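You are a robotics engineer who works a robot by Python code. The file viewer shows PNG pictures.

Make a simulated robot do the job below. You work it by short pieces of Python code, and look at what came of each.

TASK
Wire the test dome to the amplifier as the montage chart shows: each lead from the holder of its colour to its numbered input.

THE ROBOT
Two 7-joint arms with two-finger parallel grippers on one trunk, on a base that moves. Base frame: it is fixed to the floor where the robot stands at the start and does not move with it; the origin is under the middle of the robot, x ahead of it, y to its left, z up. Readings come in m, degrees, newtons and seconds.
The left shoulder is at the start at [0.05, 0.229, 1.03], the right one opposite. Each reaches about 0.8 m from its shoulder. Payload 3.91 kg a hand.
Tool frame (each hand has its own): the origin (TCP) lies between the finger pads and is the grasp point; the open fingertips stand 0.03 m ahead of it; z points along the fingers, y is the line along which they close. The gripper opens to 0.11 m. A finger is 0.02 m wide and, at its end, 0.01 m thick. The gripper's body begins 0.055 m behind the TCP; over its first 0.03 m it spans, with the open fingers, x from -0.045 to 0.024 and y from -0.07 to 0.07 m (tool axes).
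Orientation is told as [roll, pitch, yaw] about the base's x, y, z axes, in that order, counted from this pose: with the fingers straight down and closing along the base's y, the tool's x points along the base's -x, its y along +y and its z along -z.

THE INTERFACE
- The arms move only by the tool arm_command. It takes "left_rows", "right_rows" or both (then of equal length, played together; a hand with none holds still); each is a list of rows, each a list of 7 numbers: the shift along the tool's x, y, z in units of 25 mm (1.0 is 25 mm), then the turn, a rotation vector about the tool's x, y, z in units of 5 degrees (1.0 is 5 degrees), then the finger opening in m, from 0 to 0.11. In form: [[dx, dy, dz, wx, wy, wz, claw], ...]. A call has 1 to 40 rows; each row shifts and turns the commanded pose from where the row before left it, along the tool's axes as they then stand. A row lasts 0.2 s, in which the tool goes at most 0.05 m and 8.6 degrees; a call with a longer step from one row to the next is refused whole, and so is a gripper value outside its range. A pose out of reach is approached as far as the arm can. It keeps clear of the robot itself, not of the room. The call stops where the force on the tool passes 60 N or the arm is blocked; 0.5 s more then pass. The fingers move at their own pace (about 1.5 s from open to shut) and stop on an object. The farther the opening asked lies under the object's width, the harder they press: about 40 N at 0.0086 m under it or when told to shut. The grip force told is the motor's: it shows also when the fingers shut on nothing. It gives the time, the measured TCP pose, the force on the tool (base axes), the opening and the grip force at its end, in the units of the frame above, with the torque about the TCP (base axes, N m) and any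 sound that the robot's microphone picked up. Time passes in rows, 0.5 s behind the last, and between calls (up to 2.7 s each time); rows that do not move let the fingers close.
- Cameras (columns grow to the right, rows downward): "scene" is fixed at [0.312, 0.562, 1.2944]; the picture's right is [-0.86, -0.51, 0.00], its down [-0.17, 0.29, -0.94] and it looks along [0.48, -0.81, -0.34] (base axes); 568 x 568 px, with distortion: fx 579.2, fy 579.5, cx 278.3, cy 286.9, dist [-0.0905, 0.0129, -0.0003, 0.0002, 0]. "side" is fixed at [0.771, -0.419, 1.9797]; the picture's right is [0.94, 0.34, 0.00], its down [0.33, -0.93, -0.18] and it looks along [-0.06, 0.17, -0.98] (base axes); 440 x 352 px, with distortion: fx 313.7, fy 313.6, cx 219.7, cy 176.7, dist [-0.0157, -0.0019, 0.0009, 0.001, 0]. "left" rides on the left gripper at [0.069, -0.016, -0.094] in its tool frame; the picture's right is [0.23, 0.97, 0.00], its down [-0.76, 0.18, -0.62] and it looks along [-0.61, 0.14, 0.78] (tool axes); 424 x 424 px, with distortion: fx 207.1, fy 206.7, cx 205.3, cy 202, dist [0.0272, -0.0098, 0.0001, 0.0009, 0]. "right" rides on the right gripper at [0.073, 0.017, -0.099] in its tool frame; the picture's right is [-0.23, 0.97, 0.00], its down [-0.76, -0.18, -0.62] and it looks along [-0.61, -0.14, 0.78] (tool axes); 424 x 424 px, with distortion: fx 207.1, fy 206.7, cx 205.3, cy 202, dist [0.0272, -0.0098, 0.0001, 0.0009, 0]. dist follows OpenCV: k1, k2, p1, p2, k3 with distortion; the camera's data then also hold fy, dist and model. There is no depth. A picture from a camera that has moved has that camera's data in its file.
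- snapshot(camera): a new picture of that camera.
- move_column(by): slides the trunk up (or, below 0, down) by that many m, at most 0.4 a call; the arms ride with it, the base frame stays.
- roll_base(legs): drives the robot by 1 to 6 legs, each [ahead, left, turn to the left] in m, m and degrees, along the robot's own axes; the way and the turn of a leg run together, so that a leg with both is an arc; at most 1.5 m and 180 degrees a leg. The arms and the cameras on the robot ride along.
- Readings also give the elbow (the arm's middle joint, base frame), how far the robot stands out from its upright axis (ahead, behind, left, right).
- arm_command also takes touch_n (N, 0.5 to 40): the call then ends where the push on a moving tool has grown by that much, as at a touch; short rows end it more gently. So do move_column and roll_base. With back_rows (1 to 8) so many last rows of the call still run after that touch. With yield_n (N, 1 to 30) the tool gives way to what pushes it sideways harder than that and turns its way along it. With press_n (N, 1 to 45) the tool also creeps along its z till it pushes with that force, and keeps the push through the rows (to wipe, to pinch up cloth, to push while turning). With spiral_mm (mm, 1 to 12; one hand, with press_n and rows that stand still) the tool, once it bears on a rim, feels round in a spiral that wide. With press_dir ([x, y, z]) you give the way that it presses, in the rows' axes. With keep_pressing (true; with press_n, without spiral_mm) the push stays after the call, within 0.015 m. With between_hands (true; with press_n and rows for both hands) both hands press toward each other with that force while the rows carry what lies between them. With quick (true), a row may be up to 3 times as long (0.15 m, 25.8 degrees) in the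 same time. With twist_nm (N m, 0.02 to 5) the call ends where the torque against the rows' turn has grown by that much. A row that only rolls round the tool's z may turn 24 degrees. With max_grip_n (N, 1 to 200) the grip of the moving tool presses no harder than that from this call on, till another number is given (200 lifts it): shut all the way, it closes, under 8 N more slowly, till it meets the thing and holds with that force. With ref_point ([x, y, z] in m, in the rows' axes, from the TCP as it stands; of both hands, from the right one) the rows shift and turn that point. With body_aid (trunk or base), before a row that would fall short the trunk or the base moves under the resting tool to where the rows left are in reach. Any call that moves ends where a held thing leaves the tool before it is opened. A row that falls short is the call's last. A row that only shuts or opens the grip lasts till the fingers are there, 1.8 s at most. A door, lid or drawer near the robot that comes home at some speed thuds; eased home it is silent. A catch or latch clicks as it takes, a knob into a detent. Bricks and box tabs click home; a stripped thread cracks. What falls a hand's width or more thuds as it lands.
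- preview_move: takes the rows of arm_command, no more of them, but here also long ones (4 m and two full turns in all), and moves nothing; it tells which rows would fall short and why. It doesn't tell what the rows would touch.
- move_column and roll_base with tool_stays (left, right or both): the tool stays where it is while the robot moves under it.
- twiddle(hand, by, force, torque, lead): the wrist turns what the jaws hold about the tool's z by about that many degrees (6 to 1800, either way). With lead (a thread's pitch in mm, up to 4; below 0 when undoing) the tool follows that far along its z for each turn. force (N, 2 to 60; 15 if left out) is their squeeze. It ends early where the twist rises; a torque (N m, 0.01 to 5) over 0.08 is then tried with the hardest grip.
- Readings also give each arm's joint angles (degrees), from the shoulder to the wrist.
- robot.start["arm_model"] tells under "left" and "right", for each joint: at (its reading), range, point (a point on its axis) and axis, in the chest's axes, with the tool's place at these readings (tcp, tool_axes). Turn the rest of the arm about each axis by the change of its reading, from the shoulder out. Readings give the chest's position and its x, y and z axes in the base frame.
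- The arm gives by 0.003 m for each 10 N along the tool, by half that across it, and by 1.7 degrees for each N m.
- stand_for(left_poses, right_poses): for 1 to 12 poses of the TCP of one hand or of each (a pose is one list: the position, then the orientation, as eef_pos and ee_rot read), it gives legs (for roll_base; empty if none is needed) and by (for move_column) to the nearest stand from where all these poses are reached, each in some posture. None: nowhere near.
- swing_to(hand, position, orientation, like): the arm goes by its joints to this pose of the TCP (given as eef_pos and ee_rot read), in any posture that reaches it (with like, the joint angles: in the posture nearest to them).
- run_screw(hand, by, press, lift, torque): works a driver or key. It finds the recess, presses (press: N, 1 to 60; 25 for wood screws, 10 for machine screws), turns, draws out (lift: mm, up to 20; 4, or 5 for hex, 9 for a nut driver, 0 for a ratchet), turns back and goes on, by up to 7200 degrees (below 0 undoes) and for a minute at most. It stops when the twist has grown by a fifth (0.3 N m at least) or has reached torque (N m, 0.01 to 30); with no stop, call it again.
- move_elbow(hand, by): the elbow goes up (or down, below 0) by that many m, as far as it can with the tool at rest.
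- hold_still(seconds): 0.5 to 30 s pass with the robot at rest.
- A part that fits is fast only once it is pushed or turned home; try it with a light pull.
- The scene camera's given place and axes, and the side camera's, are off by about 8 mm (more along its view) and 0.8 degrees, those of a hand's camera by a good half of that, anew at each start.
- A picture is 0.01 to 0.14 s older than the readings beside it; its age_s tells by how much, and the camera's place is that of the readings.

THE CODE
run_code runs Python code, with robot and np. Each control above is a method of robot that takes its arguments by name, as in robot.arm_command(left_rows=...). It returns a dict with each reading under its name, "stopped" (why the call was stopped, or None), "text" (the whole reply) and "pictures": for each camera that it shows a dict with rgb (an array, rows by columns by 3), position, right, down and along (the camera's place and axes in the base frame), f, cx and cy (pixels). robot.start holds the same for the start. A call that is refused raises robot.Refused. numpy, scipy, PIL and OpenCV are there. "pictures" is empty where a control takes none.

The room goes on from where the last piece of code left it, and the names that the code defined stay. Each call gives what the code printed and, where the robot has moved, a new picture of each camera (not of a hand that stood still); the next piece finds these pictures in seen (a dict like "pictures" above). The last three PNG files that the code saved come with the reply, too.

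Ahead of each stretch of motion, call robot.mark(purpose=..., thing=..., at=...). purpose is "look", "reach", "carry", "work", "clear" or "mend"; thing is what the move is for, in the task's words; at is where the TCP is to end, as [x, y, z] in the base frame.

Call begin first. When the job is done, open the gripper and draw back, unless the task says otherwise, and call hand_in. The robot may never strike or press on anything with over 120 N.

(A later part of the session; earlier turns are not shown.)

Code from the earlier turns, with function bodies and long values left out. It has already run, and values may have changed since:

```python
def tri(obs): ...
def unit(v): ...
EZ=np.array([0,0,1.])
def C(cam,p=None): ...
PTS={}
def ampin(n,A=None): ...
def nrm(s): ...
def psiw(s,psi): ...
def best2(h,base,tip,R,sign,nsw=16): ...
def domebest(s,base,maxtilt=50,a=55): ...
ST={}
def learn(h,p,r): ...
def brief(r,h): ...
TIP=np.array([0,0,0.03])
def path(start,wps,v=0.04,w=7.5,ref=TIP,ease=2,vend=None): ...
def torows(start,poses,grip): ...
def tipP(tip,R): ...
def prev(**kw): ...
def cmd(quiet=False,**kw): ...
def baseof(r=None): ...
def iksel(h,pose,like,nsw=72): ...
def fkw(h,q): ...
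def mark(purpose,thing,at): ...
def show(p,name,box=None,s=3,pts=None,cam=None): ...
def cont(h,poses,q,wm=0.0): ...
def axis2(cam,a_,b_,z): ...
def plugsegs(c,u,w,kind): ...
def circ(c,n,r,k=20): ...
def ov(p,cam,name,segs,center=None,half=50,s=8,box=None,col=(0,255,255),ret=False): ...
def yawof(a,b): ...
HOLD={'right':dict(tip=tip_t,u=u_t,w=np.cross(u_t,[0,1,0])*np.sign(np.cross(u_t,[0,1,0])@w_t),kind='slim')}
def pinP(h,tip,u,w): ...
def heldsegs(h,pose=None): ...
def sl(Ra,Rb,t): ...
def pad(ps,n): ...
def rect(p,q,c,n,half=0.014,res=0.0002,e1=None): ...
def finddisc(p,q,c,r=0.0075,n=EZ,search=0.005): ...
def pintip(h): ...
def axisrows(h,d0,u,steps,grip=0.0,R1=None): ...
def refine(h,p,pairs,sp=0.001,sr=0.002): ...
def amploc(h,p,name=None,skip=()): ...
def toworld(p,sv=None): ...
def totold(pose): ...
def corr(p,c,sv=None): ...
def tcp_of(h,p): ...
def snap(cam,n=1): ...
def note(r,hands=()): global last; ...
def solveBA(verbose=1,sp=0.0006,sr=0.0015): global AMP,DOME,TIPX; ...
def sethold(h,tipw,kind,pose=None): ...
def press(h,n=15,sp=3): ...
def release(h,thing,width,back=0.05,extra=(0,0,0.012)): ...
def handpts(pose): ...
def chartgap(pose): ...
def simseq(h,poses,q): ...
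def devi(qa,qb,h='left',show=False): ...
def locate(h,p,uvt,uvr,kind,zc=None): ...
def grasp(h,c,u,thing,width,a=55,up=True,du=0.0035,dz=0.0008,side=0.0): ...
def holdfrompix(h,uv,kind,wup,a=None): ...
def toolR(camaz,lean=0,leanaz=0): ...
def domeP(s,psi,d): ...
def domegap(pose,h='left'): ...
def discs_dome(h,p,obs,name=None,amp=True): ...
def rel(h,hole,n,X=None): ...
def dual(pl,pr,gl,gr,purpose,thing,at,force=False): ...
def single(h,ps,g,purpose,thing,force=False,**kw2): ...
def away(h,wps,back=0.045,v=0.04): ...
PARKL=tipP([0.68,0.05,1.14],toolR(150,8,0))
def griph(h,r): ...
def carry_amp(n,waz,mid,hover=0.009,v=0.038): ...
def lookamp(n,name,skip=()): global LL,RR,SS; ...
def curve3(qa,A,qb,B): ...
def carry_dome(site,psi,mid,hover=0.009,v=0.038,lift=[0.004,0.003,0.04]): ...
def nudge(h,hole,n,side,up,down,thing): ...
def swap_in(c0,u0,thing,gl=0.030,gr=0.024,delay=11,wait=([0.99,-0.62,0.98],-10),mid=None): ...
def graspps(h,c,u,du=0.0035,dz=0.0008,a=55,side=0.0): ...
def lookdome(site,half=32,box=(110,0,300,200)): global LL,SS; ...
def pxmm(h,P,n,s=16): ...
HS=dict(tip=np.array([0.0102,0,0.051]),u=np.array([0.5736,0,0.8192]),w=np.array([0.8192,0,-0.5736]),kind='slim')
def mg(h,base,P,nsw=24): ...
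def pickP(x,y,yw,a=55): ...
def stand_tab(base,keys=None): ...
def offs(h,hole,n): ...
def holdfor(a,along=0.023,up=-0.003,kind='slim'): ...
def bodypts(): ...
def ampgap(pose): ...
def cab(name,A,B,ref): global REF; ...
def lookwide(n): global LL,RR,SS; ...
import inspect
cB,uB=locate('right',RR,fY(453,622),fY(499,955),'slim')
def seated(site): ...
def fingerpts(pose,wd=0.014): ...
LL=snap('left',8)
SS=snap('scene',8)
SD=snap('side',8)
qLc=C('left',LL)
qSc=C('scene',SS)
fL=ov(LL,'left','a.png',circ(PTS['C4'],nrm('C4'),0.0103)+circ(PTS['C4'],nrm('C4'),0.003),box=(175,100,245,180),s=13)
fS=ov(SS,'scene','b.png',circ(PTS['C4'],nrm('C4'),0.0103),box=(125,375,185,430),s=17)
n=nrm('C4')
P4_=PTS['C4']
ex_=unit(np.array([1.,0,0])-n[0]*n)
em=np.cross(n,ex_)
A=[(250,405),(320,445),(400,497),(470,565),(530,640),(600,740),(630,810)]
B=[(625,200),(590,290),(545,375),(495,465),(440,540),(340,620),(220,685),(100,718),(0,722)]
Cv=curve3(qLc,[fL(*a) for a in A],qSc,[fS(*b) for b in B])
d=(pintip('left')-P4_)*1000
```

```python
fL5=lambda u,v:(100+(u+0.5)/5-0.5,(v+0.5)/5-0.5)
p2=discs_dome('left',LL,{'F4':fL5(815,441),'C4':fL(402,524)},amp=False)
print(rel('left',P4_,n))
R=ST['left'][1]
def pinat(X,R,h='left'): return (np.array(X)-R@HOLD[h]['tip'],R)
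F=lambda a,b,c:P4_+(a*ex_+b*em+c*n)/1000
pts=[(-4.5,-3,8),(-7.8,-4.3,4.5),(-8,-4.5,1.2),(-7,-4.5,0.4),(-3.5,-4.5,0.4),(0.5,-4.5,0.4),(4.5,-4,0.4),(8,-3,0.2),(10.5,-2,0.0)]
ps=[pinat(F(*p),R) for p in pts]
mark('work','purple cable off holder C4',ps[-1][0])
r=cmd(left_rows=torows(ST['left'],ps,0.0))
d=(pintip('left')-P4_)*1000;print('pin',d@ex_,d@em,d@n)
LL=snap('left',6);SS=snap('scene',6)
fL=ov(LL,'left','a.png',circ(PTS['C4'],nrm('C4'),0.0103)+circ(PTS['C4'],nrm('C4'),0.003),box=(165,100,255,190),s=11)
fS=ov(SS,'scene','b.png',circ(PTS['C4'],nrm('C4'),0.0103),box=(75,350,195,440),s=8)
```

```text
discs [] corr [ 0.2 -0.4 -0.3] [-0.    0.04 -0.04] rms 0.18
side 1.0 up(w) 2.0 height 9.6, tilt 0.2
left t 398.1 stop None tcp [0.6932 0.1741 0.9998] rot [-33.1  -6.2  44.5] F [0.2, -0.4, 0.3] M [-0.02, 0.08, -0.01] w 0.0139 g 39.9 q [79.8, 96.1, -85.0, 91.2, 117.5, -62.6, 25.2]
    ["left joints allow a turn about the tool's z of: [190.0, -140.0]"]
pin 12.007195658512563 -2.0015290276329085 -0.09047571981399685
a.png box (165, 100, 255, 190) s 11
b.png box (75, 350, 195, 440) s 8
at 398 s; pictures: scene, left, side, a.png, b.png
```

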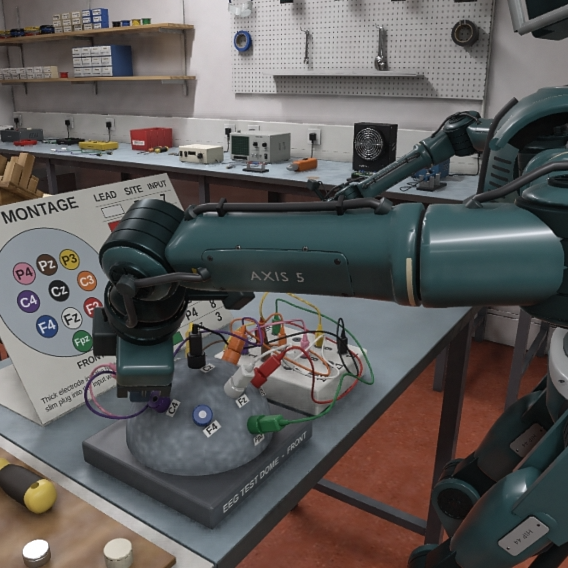

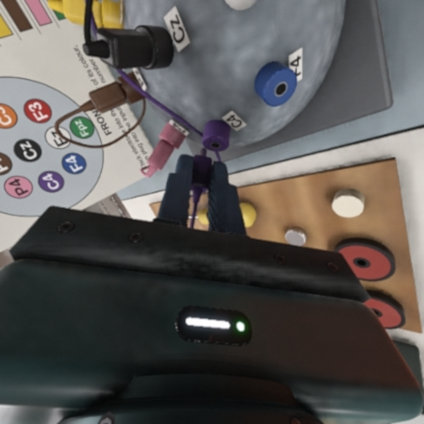

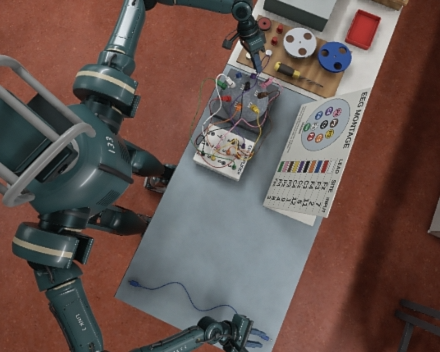

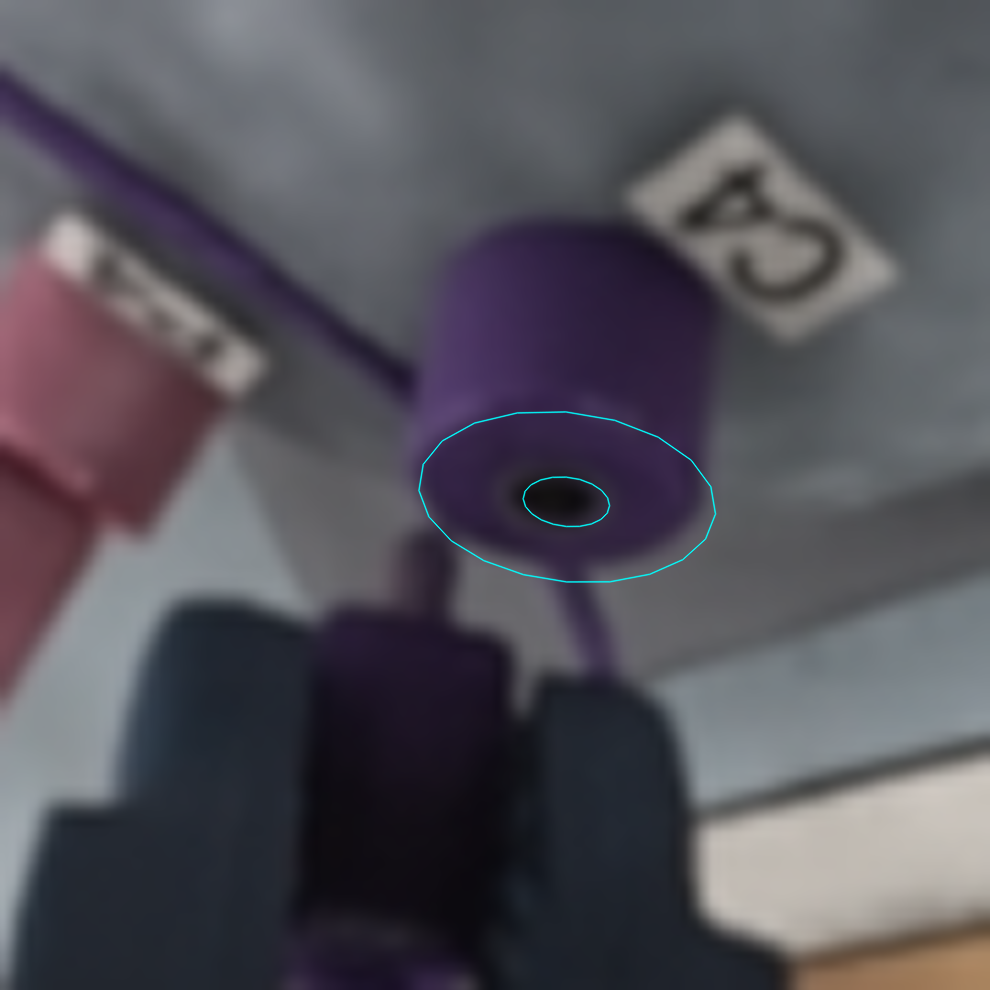

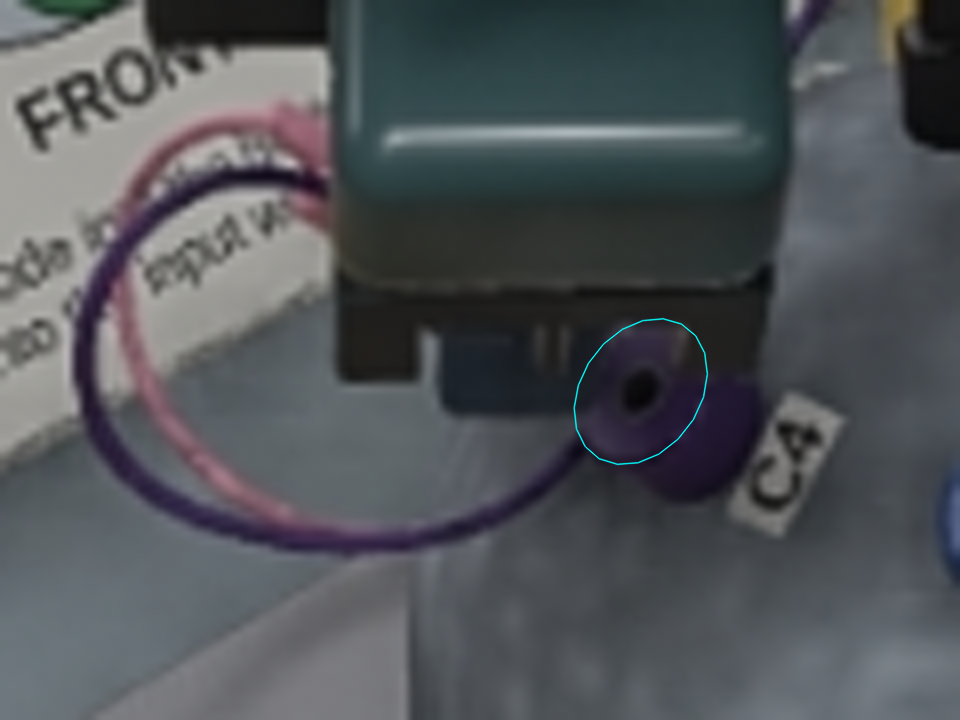

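```python
p2=discs_dome('left',LL,{'C4':fL(557,498)},amp=False)
d=(pintip('left')-P4_)*1000;print('pin',d@ex_,d@em,d@n)
R=domeP('C4',-55,0)[1]
ps=[pinat(F(*p),R) for p in [(10,-1.6,2.4),(4.5,-0.6,3.0),(0.6,0,2.4)]]
mark('work','purple lead electrode into holder C4',ps[-1][0]-0.011*n)
r=cmd(left_rows=torows(ST['left'],ps,0.0));print(rel('left',P4_,n))
r=press('left',15,3);print(rel('left',P4_,n))
LL=snap('left',4);SS=snap('scene',4)
fL=ov(LL,'left','a.png',[],box=(165,100,255,190),s=11)
fS=ov(SS,'scene','b.png',[],box=(75,350,195,440),s=8)
```

```text
discs [] corr [0.5 0.2 0. ] [-0.01  0.02  0.01] rms 0.03
pin 11.665855634318447 -1.4920104463766255 0.04831250750205358
left t 398.9 stop None tcp [0.6835 0.1764 1.0003] rot [-33.2  -6.8  43.9] F [-0.3, 0.0, 0.2] M [-0.03, -0.03, 0.03] w 0.0139 g 39.7 q [79.7, 98.0, -85.1, 92.3, 118.2, -62.6, 23.5]
    ["left joints allow a turn about the tool's z of: [190.0, -150.0]"]
side 1.8 up(w) -1.7 height 1.5, tilt 0.4
left t 402.4 stop stopped in row 2 (left hand): it sank and bears again, or is held from two sides; the commanded pose is now the measured one tcp [0.68   0.169  0.9904] rot [-33.4  -8.5  46.1] F [-0.9, 3.1, 0.6] M [0.06, 0.03, 0.06] w 0.0139 g 39.8 q [78.2, 99.8, -86.0, 96.5, 116.4, -57.0, 26.3]
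    ["left joints allow a turn about the tool's z of: [200.0, -150.0]", 'the left tool went since the first touch: [-0.0015, -0.0043, -0.0039]', 'heard: snap', 'stopped in row 2 (left hand): it sank and bears again, or is held from two sides; the commanded pose is now the measured one']
side -0.6 up(w) -1.6 height -10.0, tilt 2.6
a.png box (165, 100, 255, 190) s 11
b.png box (75, 350, 195, 440) s 8
at 402 s; pictures: scene, left, side, a.png, b.png
```

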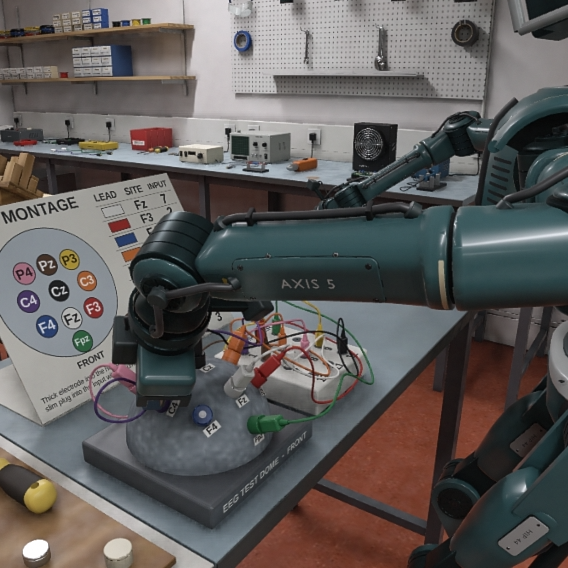

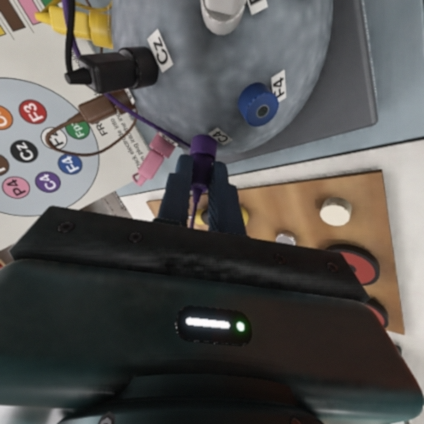

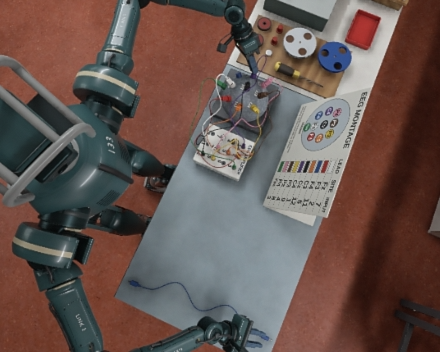

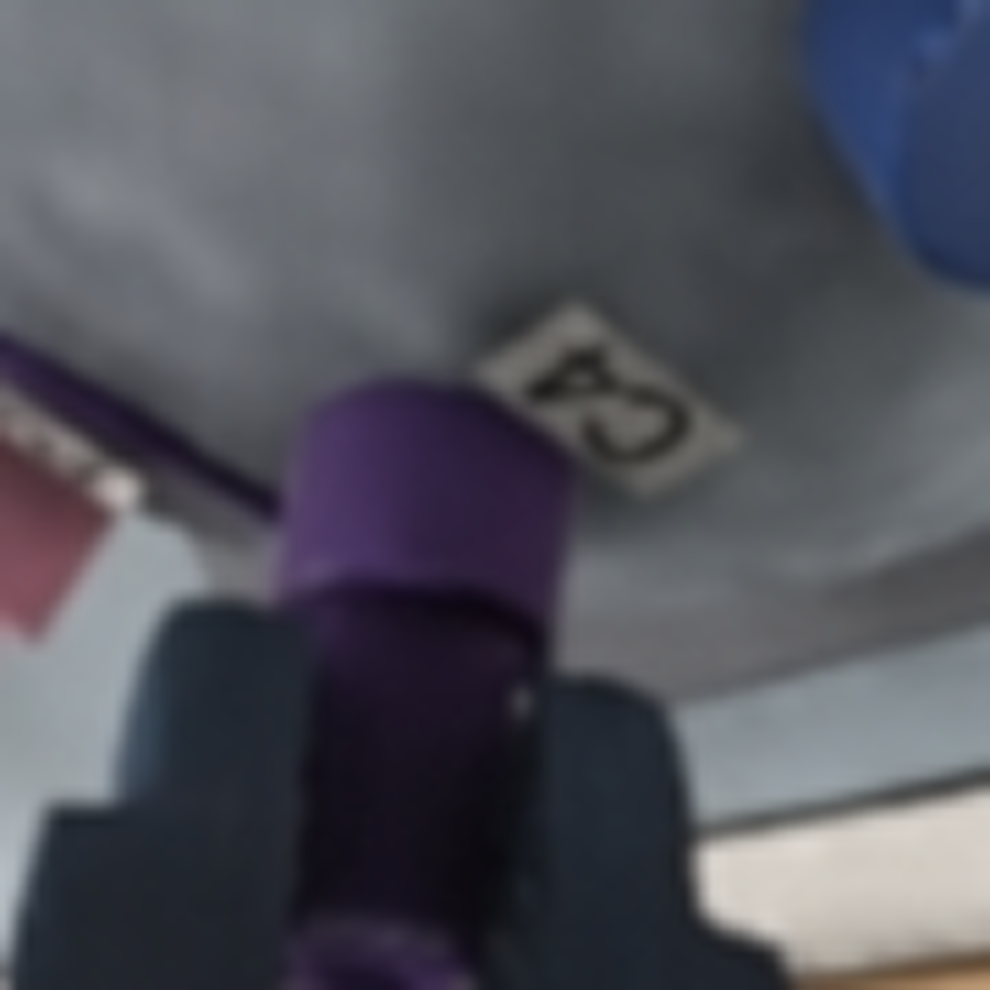

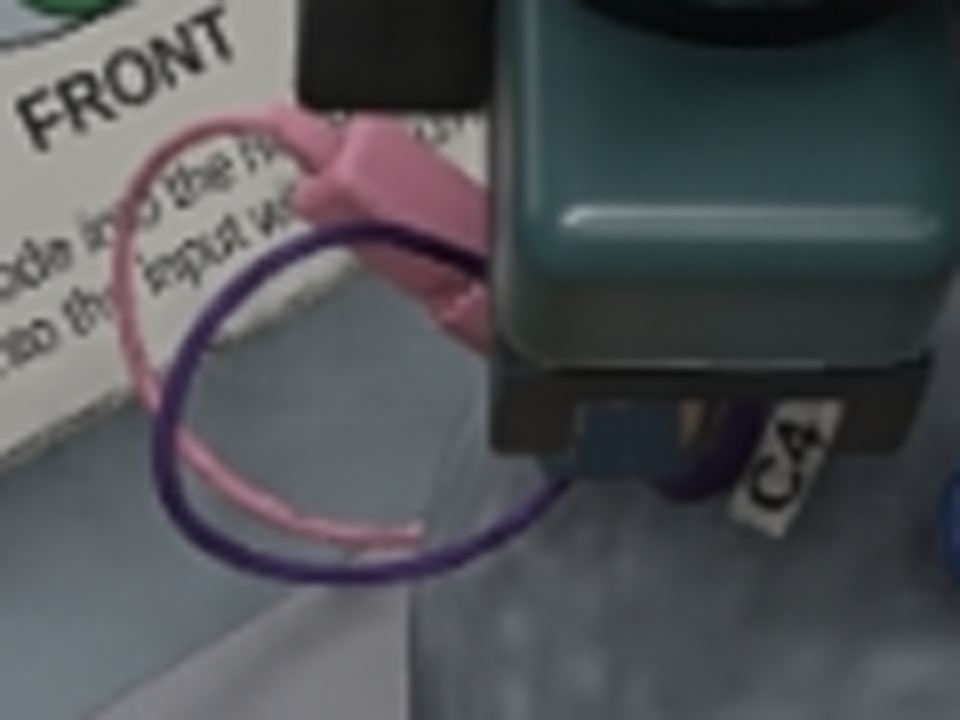

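```python
x,Ra=ST['left'];T0=x+Ra@TIP
pl=away('left',[tipP(T0-0.05*Ra[:,2]+[-0.003,-0.02,0.055],sl(Ra,PARKL[1],0.3)),PARKL],back=0.05)
psr,T=graspps('right',cB,uB,du=0.003)
n0=max(0,len(pl)-len(psr)-3)
pr=[ST['right']]*n0+psr;gr=[0.024]*len(pr)
pr=pr+[pr[-1]]*max(3,len(pl)-len(pr));gr=gr+[0.0]*(len(pr)-len(gr))
print(len(pl),len(pr),gr)
r=dual(pl,pr,0.024,gr,'reach','blue lead plug',pr[-1][0])
x,R=ST['right'];print('tip-T',((x+R@TIP-T)*1000).round(1));print(griph('right',r))
RR=snap('right',5);LL=snap('left',6);SS=snap('scene',6)
HOLD['right']=dict(HS)
fY=ov(RR,'right','a.png',heldsegs('right'),box=(160,110,250,210),s=10)
fL=ov(LL,'left','b.png',circ(ampin(11),EZ,0.008),box=(0,10,150,140),s=7)
fS=ov(SS,'scene','c.png',circ(ampin(11),EZ,0.008),box=(255,295,385,425),s=8)
```

```text
15 15 [0.024, 0.024, 0.024, 0.024, 0.024, 0.024, 0.024, 0.024, 0.024, 0.024, 0.024, 0.024, 0.0, 0.0, 0.0]
rows 15 15 hand gap 0.693 chart 0.224
preview: every row is in reach
left t 406.0 stop None tcp [0.6753 0.0501 1.1706] rot [  4.5  -7.1 -30.5] F [-1.1, -1.4, -0.3] M [-0.01, 0.0, -0.01] w 0.0238 g 0.1 q [93.1, 76.0, -59.1, 107.8, 97.5, -114.7, -1.7]
    ["left joints allow a turn about the tool's z of: [170.0, -170.0]", "right joints allow a turn about the tool's z of: [360.0, -120.0]"]
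right t 406.0 stop None tcp [ 1.0083 -0.6796  0.8782] rot [ -0.4  55.1 178.2] F [0.0, 0.3, 2.4] M [-0.03, -0.05, 0.03] w 0.0106 g 39.8 q [84.0, 47.3, -118.9, 75.6, 17.6, -28.2, -83.3]
    ["left joints allow a turn about the tool's z of: [170.0, -170.0]", "right joints allow a turn about the tool's z of: [360.0, -120.0]"]
tip-T [-0.1  0.2  1.8]
tip heights 10.8 9.8
0.01044772838955399
a.png box (160, 110, 250, 210) s 10
b.png box (0, 10, 150, 140) s 7
c.png box (255, 295, 385, 425) s 8
at 406 s; pictures: scene, right, left, side, a.png, b.png, c.png
```

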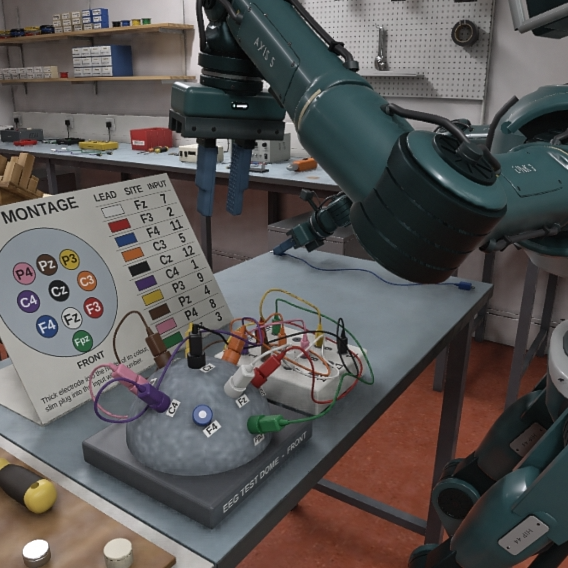

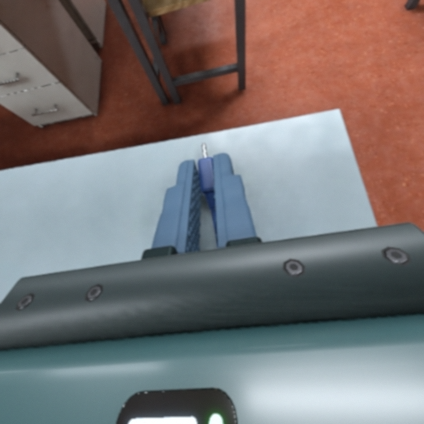

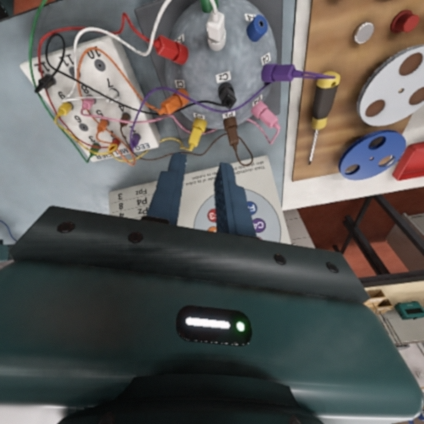

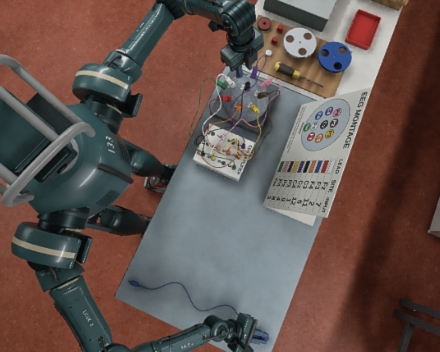

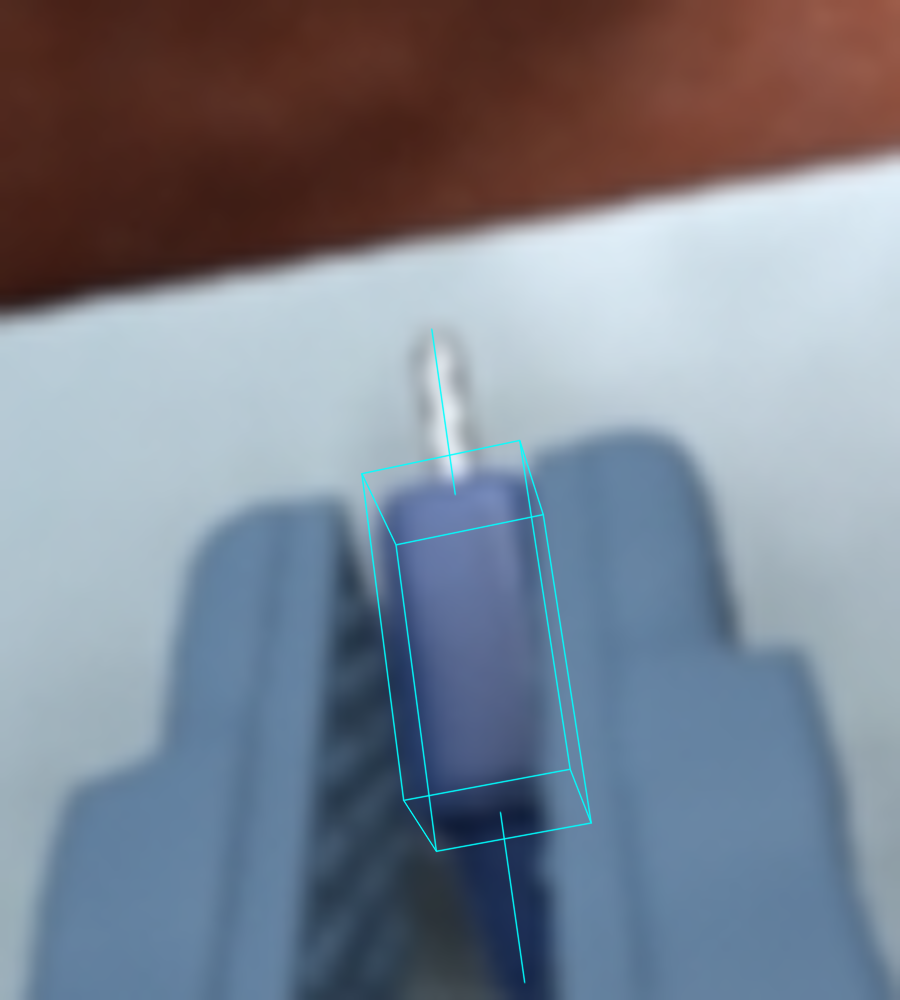

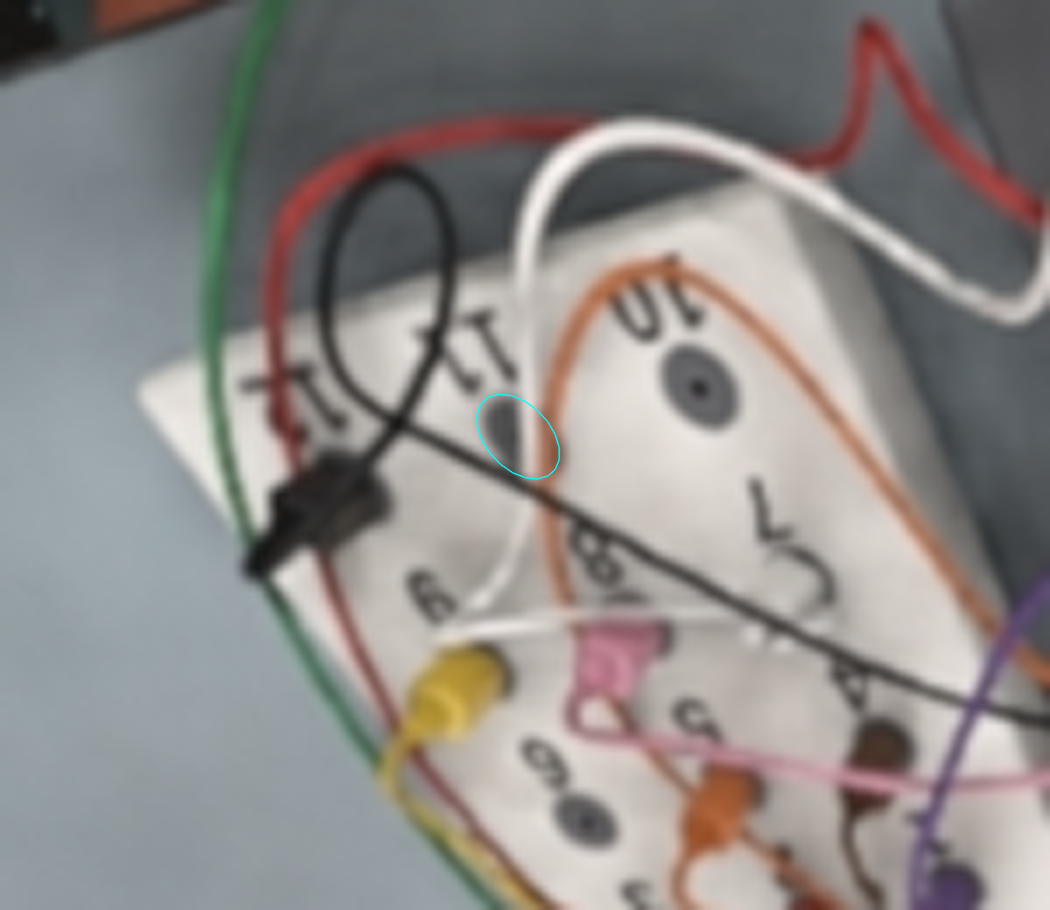

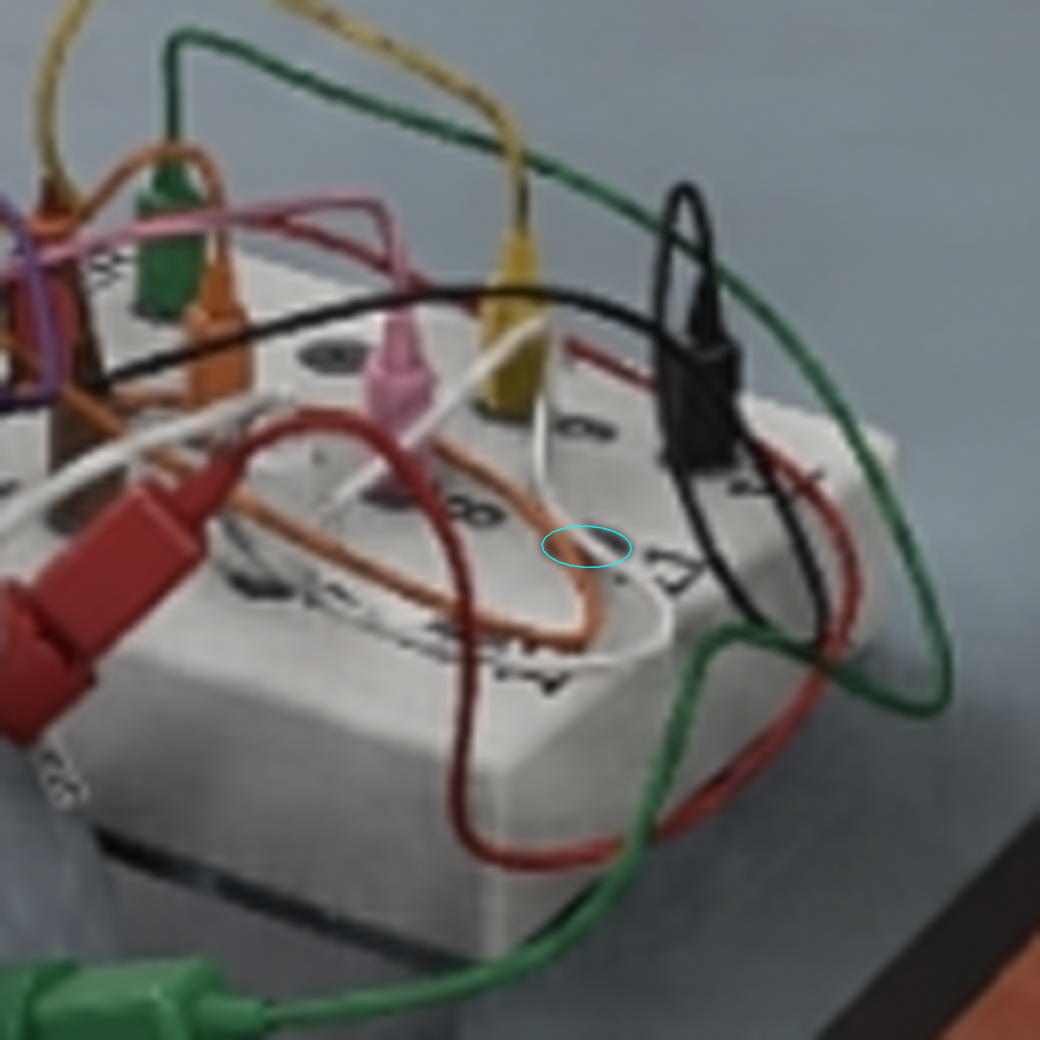

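```python
holdfrompix('right',fY(436,333),'slim',-0.0035)
P11=ampin(11);REF=P11
p2L=amploc('left',LL,None)
qLc=C('left',p2L);qSc=C('scene',SS)
cur={}
print('white');cur['w']=curve3(qLc,[fL(*a) for a in [(480,600),(515,555),(528,500),(528,440),(527,380),(522,310),(527,230),(555,165),(620,130)]],qSc,[fS(*b) for b in [(548,320),(545,400),(540,470),(565,520),(620,565),(660,605),(655,650),(590,665),(480,665),(380,625),(290,560),(230,520)]])
print('orange');cur['o']=curve3(qLc,[fL(*a) for a in [(565,600),(550,540),(547,470),(550,400),(570,335),(610,280),(660,268),(720,300)]],qSc,[fS(*b) for b in [(430,440),(490,480),(550,530),(590,590),(590,630),(540,640),(450,610),(340,555),(240,500)]])
print('black');cur['k']=curve3(qLc,[fL(*a) for a in [(700,580),(620,535),(545,490),(470,450),(400,420),(345,380),(325,300),(345,210),(395,170),(445,215),(445,320),(410,410)]],qSc,[fS(*b) for b in [(200,350),(330,315),(450,292),(560,295),(660,330),(730,410),(790,510),(825,600),(810,645),(760,625),(700,530),(668,420),(660,280),(680,190)]])
SD=snap('side',8)
fD=ov(SD,'side','a.png',circ(P11,EZ,0.008),box=(188,118,238,178),s=17)
fL=ov(p2L,'left','b.png',circ(P11,EZ,0.008),box=(30,25,120,115),s=11)
fS=ov(SS,'scene','c.png',circ(P11,EZ,0.008),box=(295,325,365,395),s=14)
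```

```text
hold tip [10.   0.3 50.5] along 22.5 up -3.5 u [ 0.5721 -0.      0.8202]
discs [6, 10] corr mm [-0.5  0.2 -0.4] [-0.01 -0.05 -0.04] rms 0.06
white
   [ 36.3 -78.2 -71.7] 0.0 80
   [ 27.3 -52.4 -57. ] 0.0002 82
   [ 7.3  5.5 24. ] 0.0 19
   [-4.1 25.8 47.4] 0.0 8
   [ -6.6  -4.3 -24.2] 0.0 73
   [-19.1  20.3   8.4] 0.0002 52
   [-29.3  30.9   9. ] 0.0004 60
   [-36.1  47.5  19.6] 0.0003 59
   [-37.2  69.1  37.9] 0.0 48
orange
   [ 29.7 -13.7   2.2] 0.0 12
   [18.4 -8.6  0.8] 0.0 24
   [6.5 1.2 1.9] 0.0 35
   [-4.2 11.1  1.8] 0.0 46
   [-12.7  24.3   4.2] 0.0 53
   [-19.2  47.5  25.1] 0.0001 42
   [-18.9  63.8  40.2] 0.0 28
   [-12.7  76.   52.9] 0.0001 9
black
   [24.  46.5 59.3] 0.0001 17
   [12.6 38.7 61.9] 0.0003 26
   [ 1.8 30.6 61.8] 0.0002 35
   [-7.1 20.5 58.2] 0.0002 43
   [-10.7 -18.4   6.8] 0.0 116
   [-21.   -8.5  31.2] 0.0001 62
   [-31.9 -13.1  12.1] 0.0 75
   [-42.1   5.2  18.3] 0.0 78
   [-43.6  33.3  47. ] 0.0001 67
   [-36.1  16.2   6.4] 0.0 102
   [-24.7  34.2  63.8] 0.0001 50
   [-14.9  12.   52.7] 0.0 50
a.png box (188, 118, 238, 178) s 17
b.png box (30, 25, 120, 115) s 11
c.png box (295, 325, 365, 395) s 14
at 406 s; pictures: a.png, b.png, c.png
```

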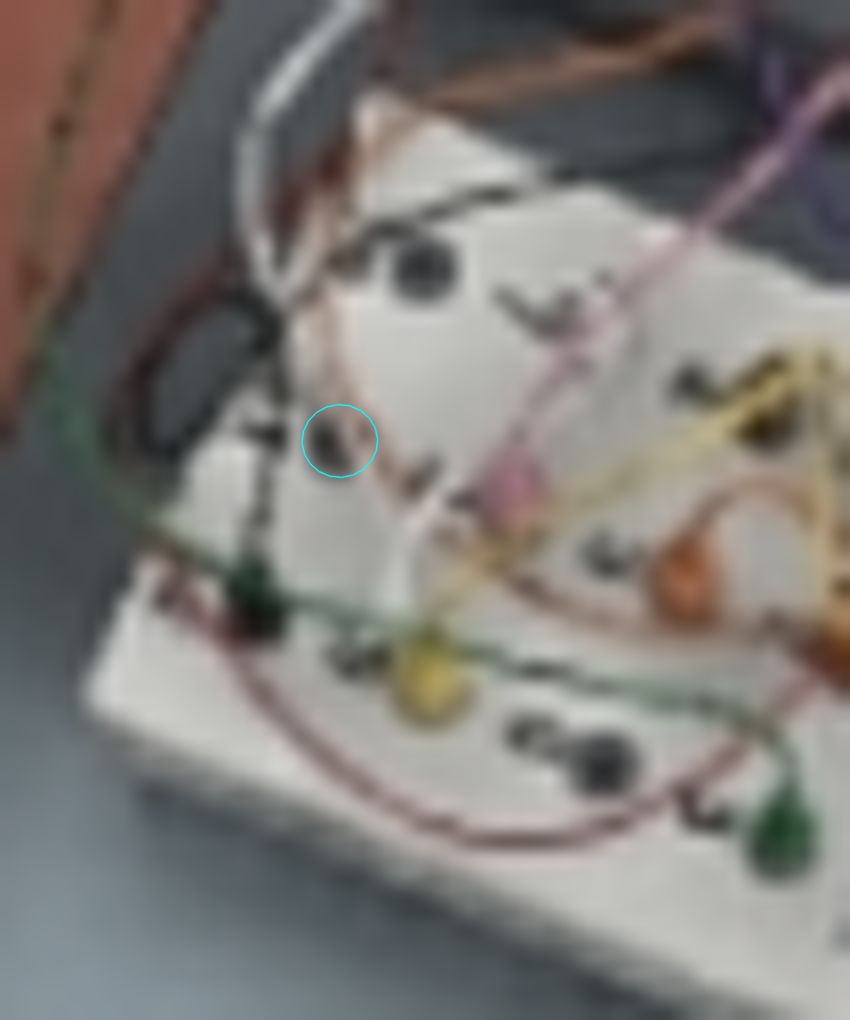

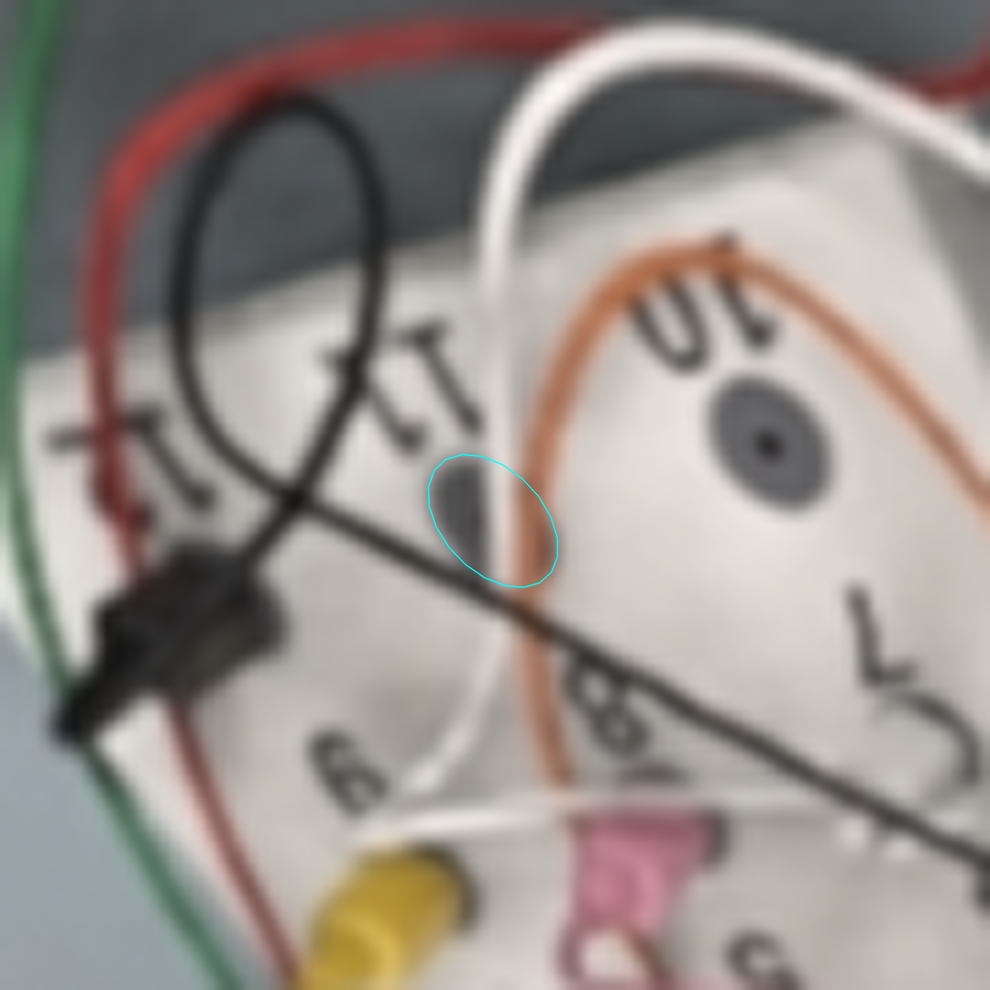

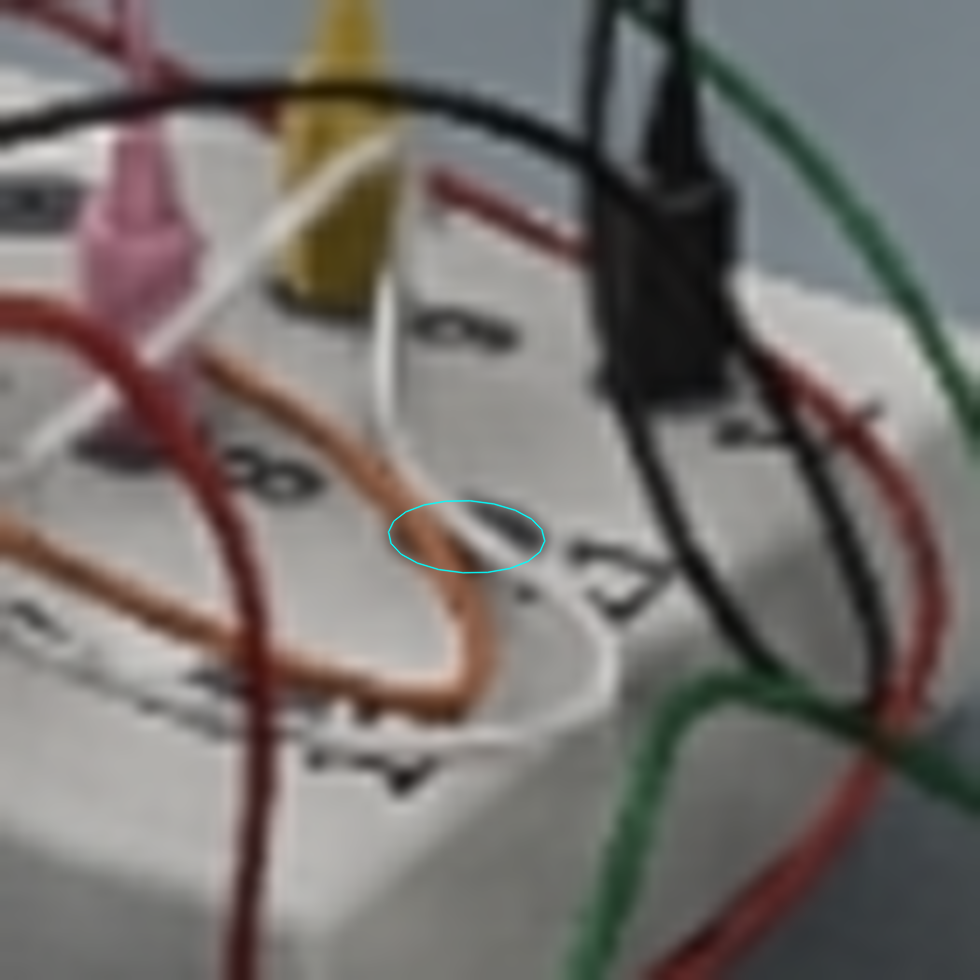

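```python
from PIL import Image
LL=snap('left',16);SS=snap('scene',16);SD=snap('side',16)
def enh(p,lo,hi):
    q=dict(p);a=np.asarray(p['rgb']).astype(float);q['rgb']=np.clip((a-lo)/(hi-lo)*255,0,255).astype(np.uint8);return q
fL=ov(enh(LL,130,250),'left','a.png',[],box=(45,15,145,115),s=10)
fS=ov(enh(SS,90,200),'scene','b.png',[],box=(270,320,350,395),s=13)
fD=ov(enh(SD,130,220),'side','c.png',[],box=(195,112,235,162),s=20)
```

```text
a.png box (45, 15, 145, 115) s 10
b.png box (270, 320, 350, 395) s 13
c.png box (195, 112, 235, 162) s 20
at 406 s; pictures: a.png, b.png, c.png
```

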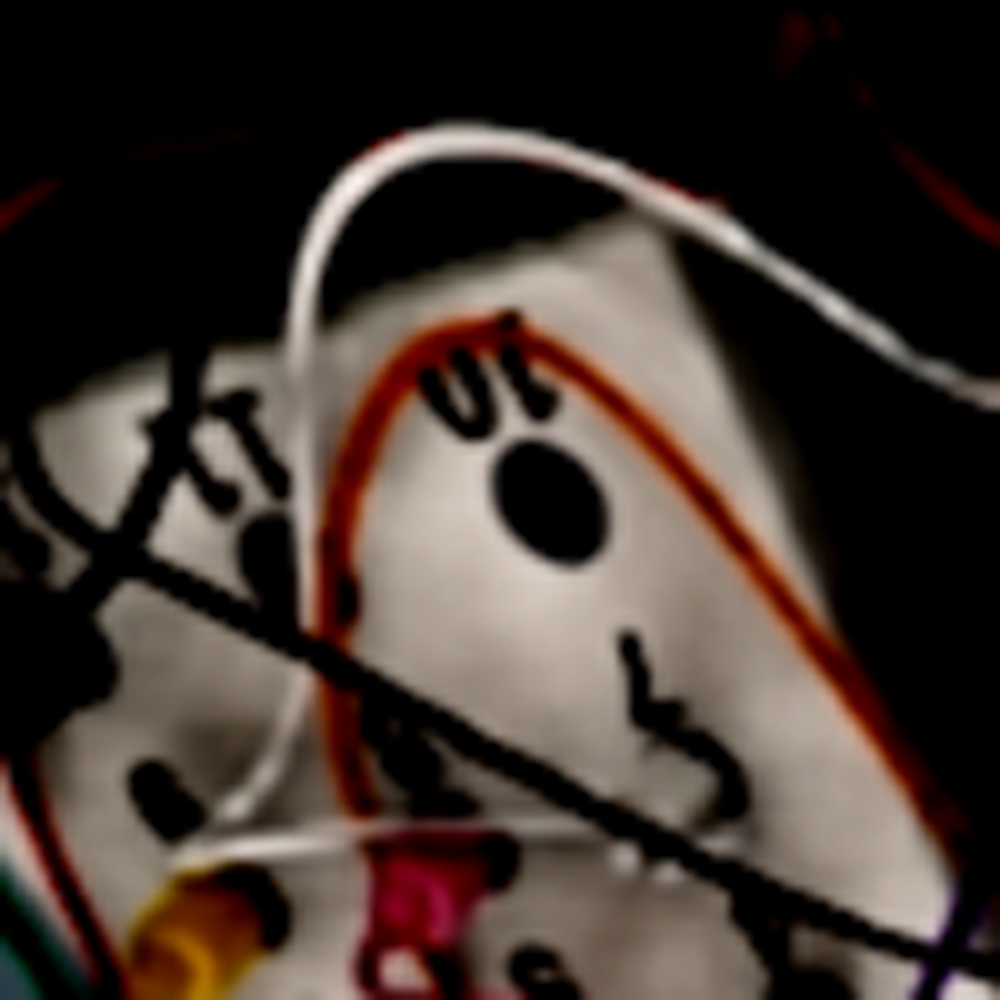

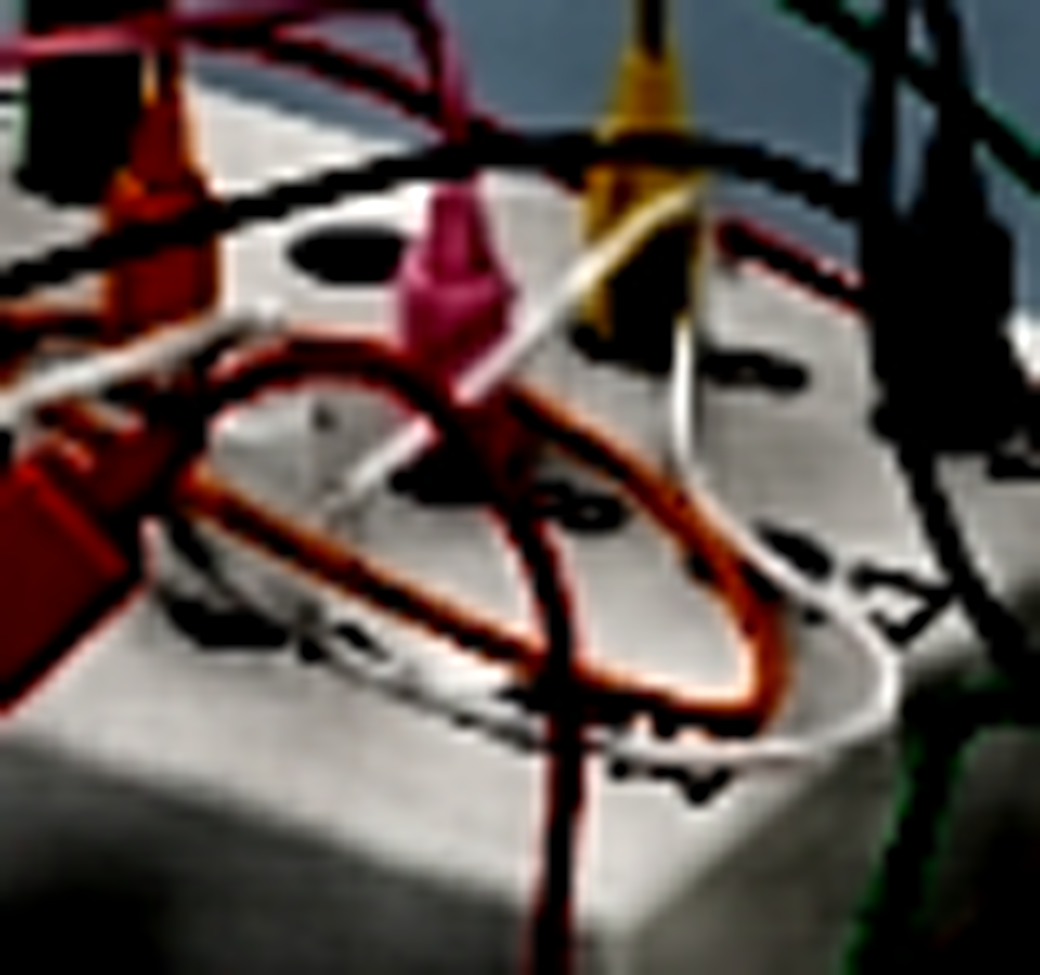

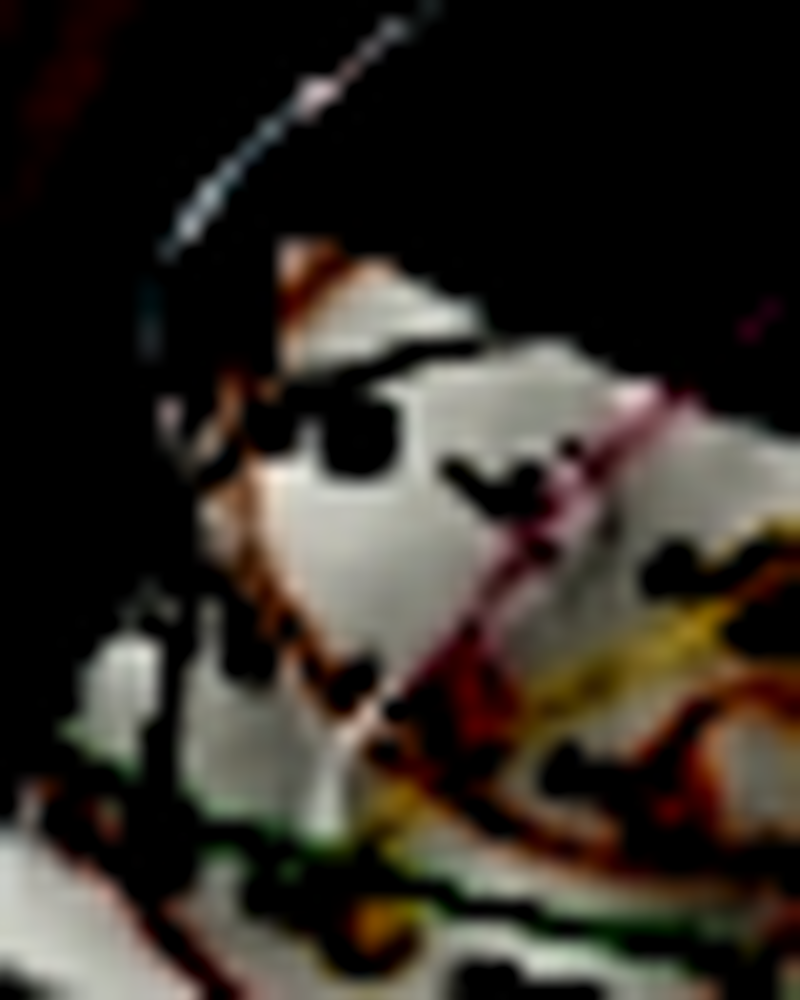

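```python
print('fold',(tri([(qLc,fL(178,858)),(qSc,fS(700,195))])[0]-P11)*1000)
w1=curve3(qLc,[fL(*a) for a in [(235,808),(280,750),(302,690)]],qSc,[fS(*b) for b in [(700,195),(692,270),(684,350),(682,430),(700,490),(740,540)]])
w2=curve3(qLc,[fL(*a) for a in [(310,600),(306,530),(300,450),(298,370),(305,270)]],qSc,[fS(*b) for b in [(700,490),(745,545),(800,585),(860,630),(890,680),(870,720)]])
w3=curve3(qLc,[fL(*a) for a in [(335,200),(400,152),(480,140),(570,162),(660,200),(750,248)]],qSc,[fS(*b) for b in [(890,680),(865,725),(800,752),(700,760),(600,748),(480,715),(380,675),(280,610),(200,540)]])
print('fold leg');w0=curve3(qLc,[fL(*a) for a in [(280,843),(400,828),(520,824),(600,824)]],qSc,[fS(*b) for b in [(700,195),(620,245),(540,320),(460,400),(400,450),(335,505)]])
for i in (7,8,9,10,12): print(i,((ampin(i)-P11)*1000).round(0))
```

```text
fold [ 22.996  -29.9539  27.2817]
   [ 22.9 -27.5   9.5] 0.0 62
   [ 18.4 -17.3   5.4] 0.0002 93
   [11.2 -2.3 15.2] 0.0 88
   [3.  1.3 3.9] 0.0 23
   [-4.9  7.5  4.5] 0.0 48
   [-13.4  15.    6.6] 0.0 72
   [-21.4  22.7   9. ] 0.0 94
   [-30.3  31.8   9.4] 0.0001 124
   [-35.4  43.4  15.3] 0.0 0
   [-37.2  54.8  15.5] 0.0001 11
   [-35.3  66.1  17.6] 0.0001 24
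   [-30.   76.7  20.4] 0.0 42
   [-23.7  86.6  24.7] 0.0001 61
   [-16.5  96.6  30.7] 0.0001 83
fold leg
   [ 26.3 -14.8  25.5] 0.0 33
   [31.2 -0.3 18.3] 0.0 76
   [38.  13.3 10. ] 0.0 123
   [41.6 23.2  6.6] 0.0009 149
7 [43. 39.  0.]
8 [40. -3.  0.]
9 [ 37. -45.   0.]
10 [ 3. 42.  0.]
12 [ -3. -42.   0.]
at 406 s; pictures: none, as the robot has not moved
```

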